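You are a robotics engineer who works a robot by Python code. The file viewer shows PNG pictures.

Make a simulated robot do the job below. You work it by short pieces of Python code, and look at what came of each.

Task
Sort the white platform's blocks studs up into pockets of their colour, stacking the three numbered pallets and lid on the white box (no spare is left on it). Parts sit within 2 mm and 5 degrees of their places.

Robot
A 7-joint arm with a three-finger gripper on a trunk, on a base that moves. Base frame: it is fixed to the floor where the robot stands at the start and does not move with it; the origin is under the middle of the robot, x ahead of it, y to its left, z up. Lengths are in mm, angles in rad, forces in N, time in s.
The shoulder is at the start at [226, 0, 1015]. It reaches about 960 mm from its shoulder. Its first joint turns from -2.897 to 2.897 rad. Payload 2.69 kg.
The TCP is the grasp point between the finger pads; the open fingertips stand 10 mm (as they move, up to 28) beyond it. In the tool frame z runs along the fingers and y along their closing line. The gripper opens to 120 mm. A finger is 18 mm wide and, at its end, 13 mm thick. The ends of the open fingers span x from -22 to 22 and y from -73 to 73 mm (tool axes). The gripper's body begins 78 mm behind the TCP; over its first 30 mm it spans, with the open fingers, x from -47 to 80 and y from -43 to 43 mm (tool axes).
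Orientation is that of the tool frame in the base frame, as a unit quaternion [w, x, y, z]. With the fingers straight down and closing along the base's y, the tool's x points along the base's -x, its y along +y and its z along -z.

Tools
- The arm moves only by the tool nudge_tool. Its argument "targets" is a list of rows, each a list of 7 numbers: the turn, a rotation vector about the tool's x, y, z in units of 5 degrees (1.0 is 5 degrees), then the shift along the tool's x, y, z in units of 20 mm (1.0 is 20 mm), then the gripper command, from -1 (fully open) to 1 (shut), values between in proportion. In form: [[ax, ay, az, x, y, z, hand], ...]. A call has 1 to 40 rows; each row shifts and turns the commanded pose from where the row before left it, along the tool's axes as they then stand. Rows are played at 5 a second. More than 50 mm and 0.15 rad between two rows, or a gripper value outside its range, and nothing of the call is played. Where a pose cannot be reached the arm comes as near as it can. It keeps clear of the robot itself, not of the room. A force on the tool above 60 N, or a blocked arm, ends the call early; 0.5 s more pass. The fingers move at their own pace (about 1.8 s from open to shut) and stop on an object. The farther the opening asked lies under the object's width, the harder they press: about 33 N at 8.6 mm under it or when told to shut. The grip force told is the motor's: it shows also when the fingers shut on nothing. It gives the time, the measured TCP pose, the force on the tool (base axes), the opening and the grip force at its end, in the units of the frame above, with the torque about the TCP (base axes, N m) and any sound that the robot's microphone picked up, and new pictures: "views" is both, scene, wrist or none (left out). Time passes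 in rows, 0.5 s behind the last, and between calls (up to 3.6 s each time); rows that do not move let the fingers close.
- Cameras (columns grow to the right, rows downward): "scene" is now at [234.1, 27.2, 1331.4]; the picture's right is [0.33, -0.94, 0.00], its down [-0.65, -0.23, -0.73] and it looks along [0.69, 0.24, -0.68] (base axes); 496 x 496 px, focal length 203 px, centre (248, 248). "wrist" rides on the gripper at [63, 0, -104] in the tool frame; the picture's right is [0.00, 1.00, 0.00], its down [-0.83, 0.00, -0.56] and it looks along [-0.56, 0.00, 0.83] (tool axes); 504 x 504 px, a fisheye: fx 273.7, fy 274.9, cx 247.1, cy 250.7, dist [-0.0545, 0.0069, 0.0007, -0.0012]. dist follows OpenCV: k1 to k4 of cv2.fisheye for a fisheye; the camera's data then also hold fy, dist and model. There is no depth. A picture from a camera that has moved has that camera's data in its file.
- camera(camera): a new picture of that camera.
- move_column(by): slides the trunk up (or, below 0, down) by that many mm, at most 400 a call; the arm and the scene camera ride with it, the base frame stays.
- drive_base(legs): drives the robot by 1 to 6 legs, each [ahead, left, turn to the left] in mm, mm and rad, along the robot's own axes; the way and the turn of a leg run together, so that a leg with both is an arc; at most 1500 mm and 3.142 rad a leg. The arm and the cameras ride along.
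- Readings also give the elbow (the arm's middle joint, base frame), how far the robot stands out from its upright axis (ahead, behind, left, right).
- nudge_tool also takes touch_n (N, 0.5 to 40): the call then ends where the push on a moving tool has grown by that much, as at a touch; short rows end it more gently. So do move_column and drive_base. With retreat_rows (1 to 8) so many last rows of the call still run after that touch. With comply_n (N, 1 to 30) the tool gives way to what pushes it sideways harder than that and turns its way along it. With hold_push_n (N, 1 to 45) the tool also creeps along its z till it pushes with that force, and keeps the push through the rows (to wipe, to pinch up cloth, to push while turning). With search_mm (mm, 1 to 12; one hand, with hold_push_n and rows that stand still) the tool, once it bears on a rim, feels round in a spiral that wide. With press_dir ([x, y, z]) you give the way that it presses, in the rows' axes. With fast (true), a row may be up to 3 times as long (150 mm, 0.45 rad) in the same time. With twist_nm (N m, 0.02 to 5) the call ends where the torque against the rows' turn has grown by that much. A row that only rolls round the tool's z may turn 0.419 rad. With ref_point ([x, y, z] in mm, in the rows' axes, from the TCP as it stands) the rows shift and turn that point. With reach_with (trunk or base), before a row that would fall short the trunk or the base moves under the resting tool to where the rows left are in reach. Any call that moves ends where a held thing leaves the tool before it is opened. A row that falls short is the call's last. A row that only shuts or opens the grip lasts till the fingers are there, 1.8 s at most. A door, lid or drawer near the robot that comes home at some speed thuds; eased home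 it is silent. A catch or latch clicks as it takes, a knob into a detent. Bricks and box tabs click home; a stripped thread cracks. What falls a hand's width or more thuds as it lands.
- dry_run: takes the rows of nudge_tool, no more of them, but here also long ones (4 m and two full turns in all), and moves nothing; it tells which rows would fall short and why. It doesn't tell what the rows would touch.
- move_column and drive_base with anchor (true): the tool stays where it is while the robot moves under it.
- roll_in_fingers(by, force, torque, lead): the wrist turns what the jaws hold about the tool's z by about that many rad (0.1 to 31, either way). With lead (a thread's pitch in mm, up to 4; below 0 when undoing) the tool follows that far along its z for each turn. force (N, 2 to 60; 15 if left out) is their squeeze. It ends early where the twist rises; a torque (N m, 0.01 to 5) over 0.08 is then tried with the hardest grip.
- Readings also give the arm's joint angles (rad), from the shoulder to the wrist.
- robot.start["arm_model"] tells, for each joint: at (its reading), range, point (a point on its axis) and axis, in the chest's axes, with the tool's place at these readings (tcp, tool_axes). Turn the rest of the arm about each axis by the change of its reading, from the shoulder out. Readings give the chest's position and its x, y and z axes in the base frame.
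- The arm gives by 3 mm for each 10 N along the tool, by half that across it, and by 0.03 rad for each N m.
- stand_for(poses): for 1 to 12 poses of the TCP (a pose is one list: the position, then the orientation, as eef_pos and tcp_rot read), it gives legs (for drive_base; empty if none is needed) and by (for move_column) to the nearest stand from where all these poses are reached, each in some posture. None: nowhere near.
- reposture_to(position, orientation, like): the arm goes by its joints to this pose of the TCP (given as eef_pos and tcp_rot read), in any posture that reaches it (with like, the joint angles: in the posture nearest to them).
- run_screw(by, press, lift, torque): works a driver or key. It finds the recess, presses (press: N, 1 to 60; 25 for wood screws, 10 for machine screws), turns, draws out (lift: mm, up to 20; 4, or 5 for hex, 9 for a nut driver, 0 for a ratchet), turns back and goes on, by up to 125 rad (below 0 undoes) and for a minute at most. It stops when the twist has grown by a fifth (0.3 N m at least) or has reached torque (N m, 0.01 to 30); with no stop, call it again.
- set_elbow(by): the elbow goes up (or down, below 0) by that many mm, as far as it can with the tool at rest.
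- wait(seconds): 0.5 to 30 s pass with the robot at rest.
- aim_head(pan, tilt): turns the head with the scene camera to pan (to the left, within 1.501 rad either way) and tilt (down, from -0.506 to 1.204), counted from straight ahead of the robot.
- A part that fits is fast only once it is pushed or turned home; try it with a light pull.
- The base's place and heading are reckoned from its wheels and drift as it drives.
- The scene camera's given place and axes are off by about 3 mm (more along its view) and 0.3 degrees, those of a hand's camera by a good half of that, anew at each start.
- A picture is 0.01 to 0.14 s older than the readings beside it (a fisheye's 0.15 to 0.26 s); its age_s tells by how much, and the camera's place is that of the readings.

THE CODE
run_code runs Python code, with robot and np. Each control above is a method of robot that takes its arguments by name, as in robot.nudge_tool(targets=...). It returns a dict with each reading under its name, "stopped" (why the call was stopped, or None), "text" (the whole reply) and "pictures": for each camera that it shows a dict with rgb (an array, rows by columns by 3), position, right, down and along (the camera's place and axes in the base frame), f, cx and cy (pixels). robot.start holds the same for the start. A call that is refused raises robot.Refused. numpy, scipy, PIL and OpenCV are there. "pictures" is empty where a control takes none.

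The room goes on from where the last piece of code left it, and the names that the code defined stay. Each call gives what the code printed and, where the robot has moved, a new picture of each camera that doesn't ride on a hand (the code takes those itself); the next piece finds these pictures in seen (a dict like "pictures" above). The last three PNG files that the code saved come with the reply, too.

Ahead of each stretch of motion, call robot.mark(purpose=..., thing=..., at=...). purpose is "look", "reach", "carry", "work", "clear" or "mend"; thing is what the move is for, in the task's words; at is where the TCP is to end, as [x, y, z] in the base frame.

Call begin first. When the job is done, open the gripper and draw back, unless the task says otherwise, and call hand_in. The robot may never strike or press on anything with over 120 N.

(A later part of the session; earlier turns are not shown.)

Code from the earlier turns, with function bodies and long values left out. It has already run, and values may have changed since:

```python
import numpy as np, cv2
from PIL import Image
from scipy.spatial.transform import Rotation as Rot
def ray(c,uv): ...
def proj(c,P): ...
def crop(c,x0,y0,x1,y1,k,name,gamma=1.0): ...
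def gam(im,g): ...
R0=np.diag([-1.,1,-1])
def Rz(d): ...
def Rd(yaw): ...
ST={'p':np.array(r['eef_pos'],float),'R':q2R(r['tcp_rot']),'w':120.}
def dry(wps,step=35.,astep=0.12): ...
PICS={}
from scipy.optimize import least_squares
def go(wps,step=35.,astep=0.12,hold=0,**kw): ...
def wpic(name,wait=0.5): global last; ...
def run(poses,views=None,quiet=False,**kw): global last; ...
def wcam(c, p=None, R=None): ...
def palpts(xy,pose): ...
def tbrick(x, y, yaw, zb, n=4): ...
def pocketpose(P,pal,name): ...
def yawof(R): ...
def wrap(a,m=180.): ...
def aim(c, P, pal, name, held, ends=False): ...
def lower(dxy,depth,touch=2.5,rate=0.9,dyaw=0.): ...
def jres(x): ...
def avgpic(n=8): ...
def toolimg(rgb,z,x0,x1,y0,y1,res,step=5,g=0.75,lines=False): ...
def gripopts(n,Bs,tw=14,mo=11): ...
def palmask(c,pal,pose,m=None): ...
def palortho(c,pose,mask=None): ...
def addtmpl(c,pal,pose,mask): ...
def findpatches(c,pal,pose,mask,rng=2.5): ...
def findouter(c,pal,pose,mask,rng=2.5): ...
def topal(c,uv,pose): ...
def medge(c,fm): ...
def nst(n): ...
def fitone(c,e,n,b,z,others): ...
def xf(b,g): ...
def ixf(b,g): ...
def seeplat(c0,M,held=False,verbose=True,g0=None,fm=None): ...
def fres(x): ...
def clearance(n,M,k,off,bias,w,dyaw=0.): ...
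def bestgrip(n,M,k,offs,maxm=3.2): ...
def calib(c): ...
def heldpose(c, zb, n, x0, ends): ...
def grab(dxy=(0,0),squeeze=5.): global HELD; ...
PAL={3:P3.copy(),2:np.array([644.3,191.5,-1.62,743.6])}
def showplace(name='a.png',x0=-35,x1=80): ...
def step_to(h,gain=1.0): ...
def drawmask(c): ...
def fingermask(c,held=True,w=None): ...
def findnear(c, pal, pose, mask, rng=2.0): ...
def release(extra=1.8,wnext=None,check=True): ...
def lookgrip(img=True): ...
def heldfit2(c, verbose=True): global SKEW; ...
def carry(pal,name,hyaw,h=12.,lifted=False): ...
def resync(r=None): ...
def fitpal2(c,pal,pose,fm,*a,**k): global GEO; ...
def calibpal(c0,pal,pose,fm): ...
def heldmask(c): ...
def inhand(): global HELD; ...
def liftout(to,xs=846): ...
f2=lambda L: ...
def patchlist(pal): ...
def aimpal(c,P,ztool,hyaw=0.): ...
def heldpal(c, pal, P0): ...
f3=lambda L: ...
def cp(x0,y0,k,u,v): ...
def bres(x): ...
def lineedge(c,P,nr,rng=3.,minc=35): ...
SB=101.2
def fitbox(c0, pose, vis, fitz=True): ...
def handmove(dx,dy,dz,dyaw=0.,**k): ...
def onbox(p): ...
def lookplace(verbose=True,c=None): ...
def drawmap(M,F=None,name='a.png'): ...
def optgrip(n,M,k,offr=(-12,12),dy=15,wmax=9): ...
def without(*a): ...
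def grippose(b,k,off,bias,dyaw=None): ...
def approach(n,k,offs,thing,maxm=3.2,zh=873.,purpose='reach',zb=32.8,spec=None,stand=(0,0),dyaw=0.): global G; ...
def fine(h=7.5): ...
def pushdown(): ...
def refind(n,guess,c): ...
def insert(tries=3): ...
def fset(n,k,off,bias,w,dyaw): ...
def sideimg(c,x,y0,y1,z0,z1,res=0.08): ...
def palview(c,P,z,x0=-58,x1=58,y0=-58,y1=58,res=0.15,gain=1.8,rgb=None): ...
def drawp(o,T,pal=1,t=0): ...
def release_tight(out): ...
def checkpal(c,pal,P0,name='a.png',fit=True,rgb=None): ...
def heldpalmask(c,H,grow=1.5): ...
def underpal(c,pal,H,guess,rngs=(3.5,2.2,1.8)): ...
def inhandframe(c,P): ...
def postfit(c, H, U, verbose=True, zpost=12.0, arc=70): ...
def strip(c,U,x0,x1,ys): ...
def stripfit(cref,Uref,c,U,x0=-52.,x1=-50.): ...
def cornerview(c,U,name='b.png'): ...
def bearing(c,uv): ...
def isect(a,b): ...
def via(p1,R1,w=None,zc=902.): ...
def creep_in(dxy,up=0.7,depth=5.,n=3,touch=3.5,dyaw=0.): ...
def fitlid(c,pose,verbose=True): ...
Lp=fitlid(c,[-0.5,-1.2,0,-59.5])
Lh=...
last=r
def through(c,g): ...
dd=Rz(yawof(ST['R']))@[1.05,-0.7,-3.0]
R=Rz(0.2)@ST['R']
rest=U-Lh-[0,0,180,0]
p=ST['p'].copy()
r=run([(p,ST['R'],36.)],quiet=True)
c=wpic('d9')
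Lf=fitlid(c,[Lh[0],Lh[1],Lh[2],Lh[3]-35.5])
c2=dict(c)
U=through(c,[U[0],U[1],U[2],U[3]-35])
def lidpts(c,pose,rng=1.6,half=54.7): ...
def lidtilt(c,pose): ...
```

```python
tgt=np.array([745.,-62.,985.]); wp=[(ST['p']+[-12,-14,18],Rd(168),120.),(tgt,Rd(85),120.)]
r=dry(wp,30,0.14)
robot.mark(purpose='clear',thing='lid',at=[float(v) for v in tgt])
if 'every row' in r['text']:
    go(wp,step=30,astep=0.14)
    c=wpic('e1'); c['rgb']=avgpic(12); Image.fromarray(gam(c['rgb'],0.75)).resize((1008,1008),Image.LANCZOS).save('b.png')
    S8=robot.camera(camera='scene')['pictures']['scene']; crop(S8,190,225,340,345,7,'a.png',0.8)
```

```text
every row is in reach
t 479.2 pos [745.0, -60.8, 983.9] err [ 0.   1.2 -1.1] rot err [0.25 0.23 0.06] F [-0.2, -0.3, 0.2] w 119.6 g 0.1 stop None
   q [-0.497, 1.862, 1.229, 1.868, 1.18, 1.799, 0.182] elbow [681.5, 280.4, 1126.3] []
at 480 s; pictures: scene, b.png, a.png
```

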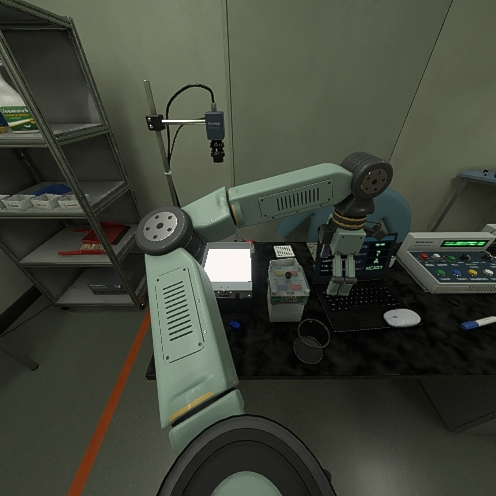

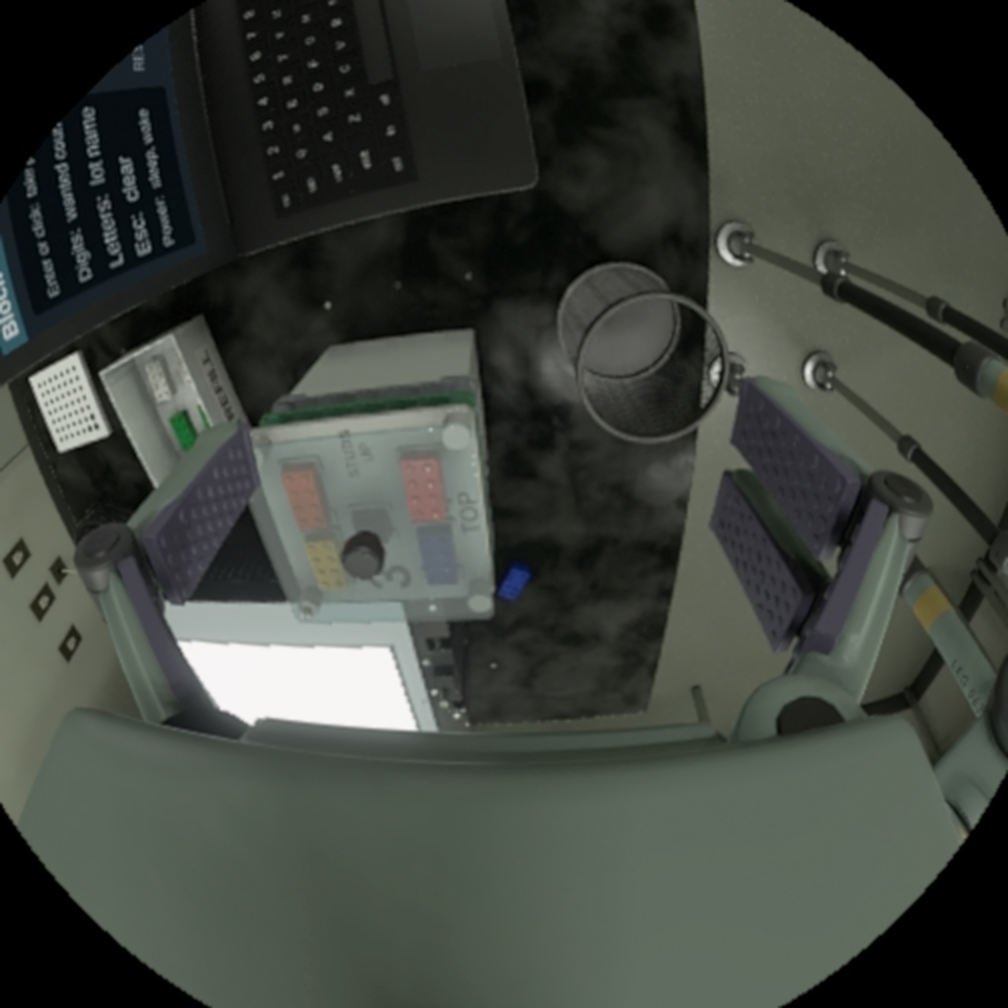

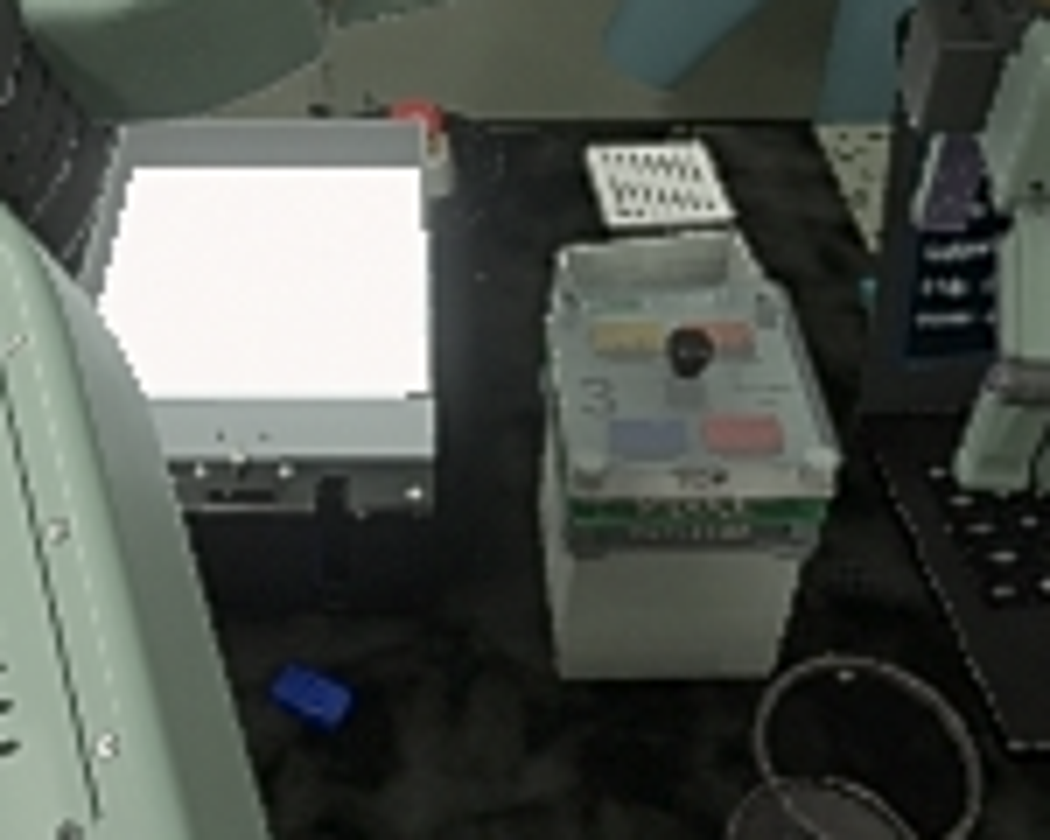

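```python
cc=wcam(c); c2=dict(cc); c2['rgb']=np.clip((c['rgb'].astype(float)-45)*2.2,0,255).astype(np.uint8)
P3e=fitpal2(c2,3,PAL[3].copy(),fingermask(c))
zb_=P3e[3]-33-4-100; print('desk z',zb_,SB)
# box: bottom edge of the right and near faces, and the far-right vertical edge
def boxfit(zd):
    B=np.array([P3e[0],P3e[1],P3e[2],zd])
    for rng in(3.,2.):
        O=[]
        for t in np.linspace(-45,45,25):
            u=lineedge(cc,palpts(np.array([[t,-SB/2]]),B)[0],Rz(B[2])@[0,-1,0],rng,18)
            if u is not None: O.append((u,0))
        for t in np.linspace(-45,-10,10):
            u=lineedge(cc,palpts(np.array([[-SB/2,t]]),B)[0],Rz(B[2])@[-1,0,0],rng,18)
            if u is not None: O.append((u,1))
        for z in np.linspace(6,80,16):
            u=lineedge(cc,palpts(np.array([[SB/2,-SB/2]]),B)[0]+[0,0,z],Rz(B[2])@[1,0,0],rng+1,18)
            if u is not None: O.append((u,2))
        UV=np.array([o[0] for o in O]); K=np.array([o[1] for o in O]); D=ray(cc,UV)
        def res(x):
            Bx=np.r_[x,zd]; q=topal(cc,UV,Bx); corner=palpts(np.array([[SB/2,-SB/2]]),Bx)[0][:2]-cc['position'][:2]; n=D[:,:2]/np.linalg.norm(D[:,:2],axis=1)[:,None]
            return np.where(K==0,q[:,1]+SB/2,np.where(K==1,q[:,0]+SB/2,n[:,0]*corner[1]-n[:,1]*corner[0]))
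        so=least_squares(res,B[:3],loss='soft_l1',f_scale=0.3); B[:3]=so.x
    print('box',B,np.bincount(K),np.sqrt(np.mean(so.fun**2)).round(2),'pallet 3 minus box',(P3e-B)[:3]); return B
B=boxfit(zb_)
k=5; x0,y0=110,150; im=cv2.resize(gam(c['rgb'],0.75)[y0:y0+175,x0:x0+160],None,fx=k,fy=k,interpolation=cv2.INTER_CUBIC).copy()
for z,h,col in[(zb_,SB/2,(0,255,255)),(P3e[3]-33,54.5,(255,255,0)),(P3e[3]-16.5,54.5,(255,0,255)),(P3e[3],54.5,(255,0,0)),(P3e[3]+16.5,54.5,(0,255,0))]:
    for sx in(-1,1):
        for sy in(-1,1):
            for a in([(sx*h,sy*(h-12)),(sx*h,sy*(h-20))],[(sx*(h-12),sy*h),(sx*(h-20),sy*h)]):
                uv=(proj(cc,palpts(np.array(a),np.r_[B[:3],z]))-[x0,y0]+0.5)*k-0.5; cv2.line(im,tuple(np.round(uv[0]).astype(int)),tuple(np.round(uv[1]).astype(int)),col,1,cv2.LINE_AA)
Image.fromarray(im).save('a.png')
```

```text
pal 3 [809.99  25.24   0.54 875.73] sd [0.06 0.12 0.06 0.16] lab (0, 0) txt (12, 0.13) out (22, 0.43) near 0 0
desk z 738.7337797589654 101.2
box [810.29  24.61   0.66 738.73] [25 10 16] 0.24 pallet 3 minus box [-0.3   0.63 -0.12]
at 480 s; pictures: a.png
```

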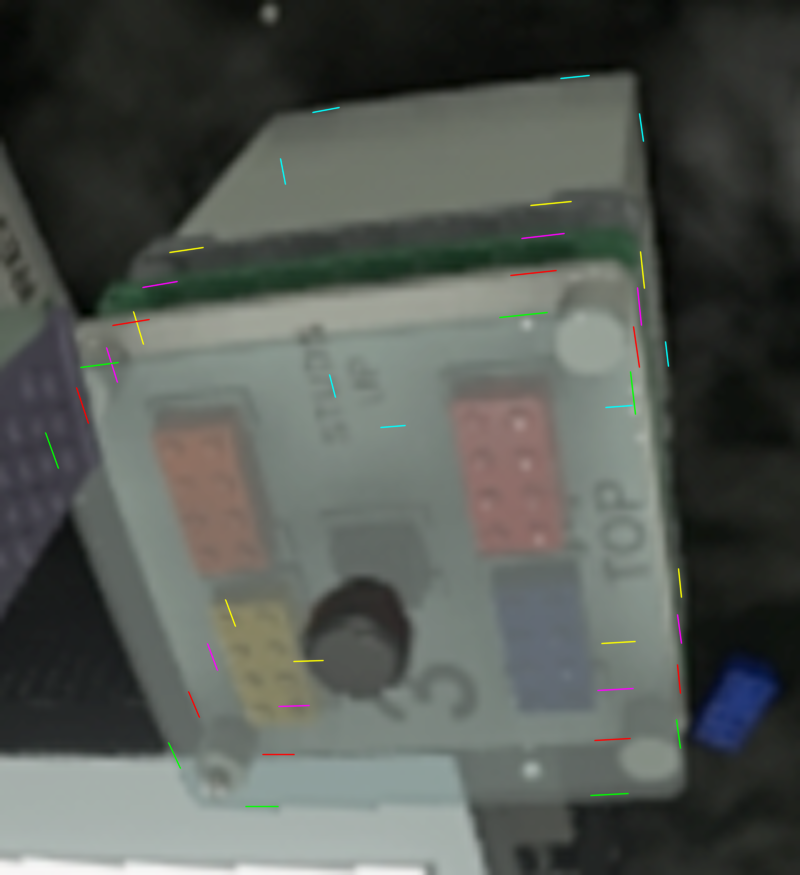

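Request:
hand_in()

```text
Handed in.
```

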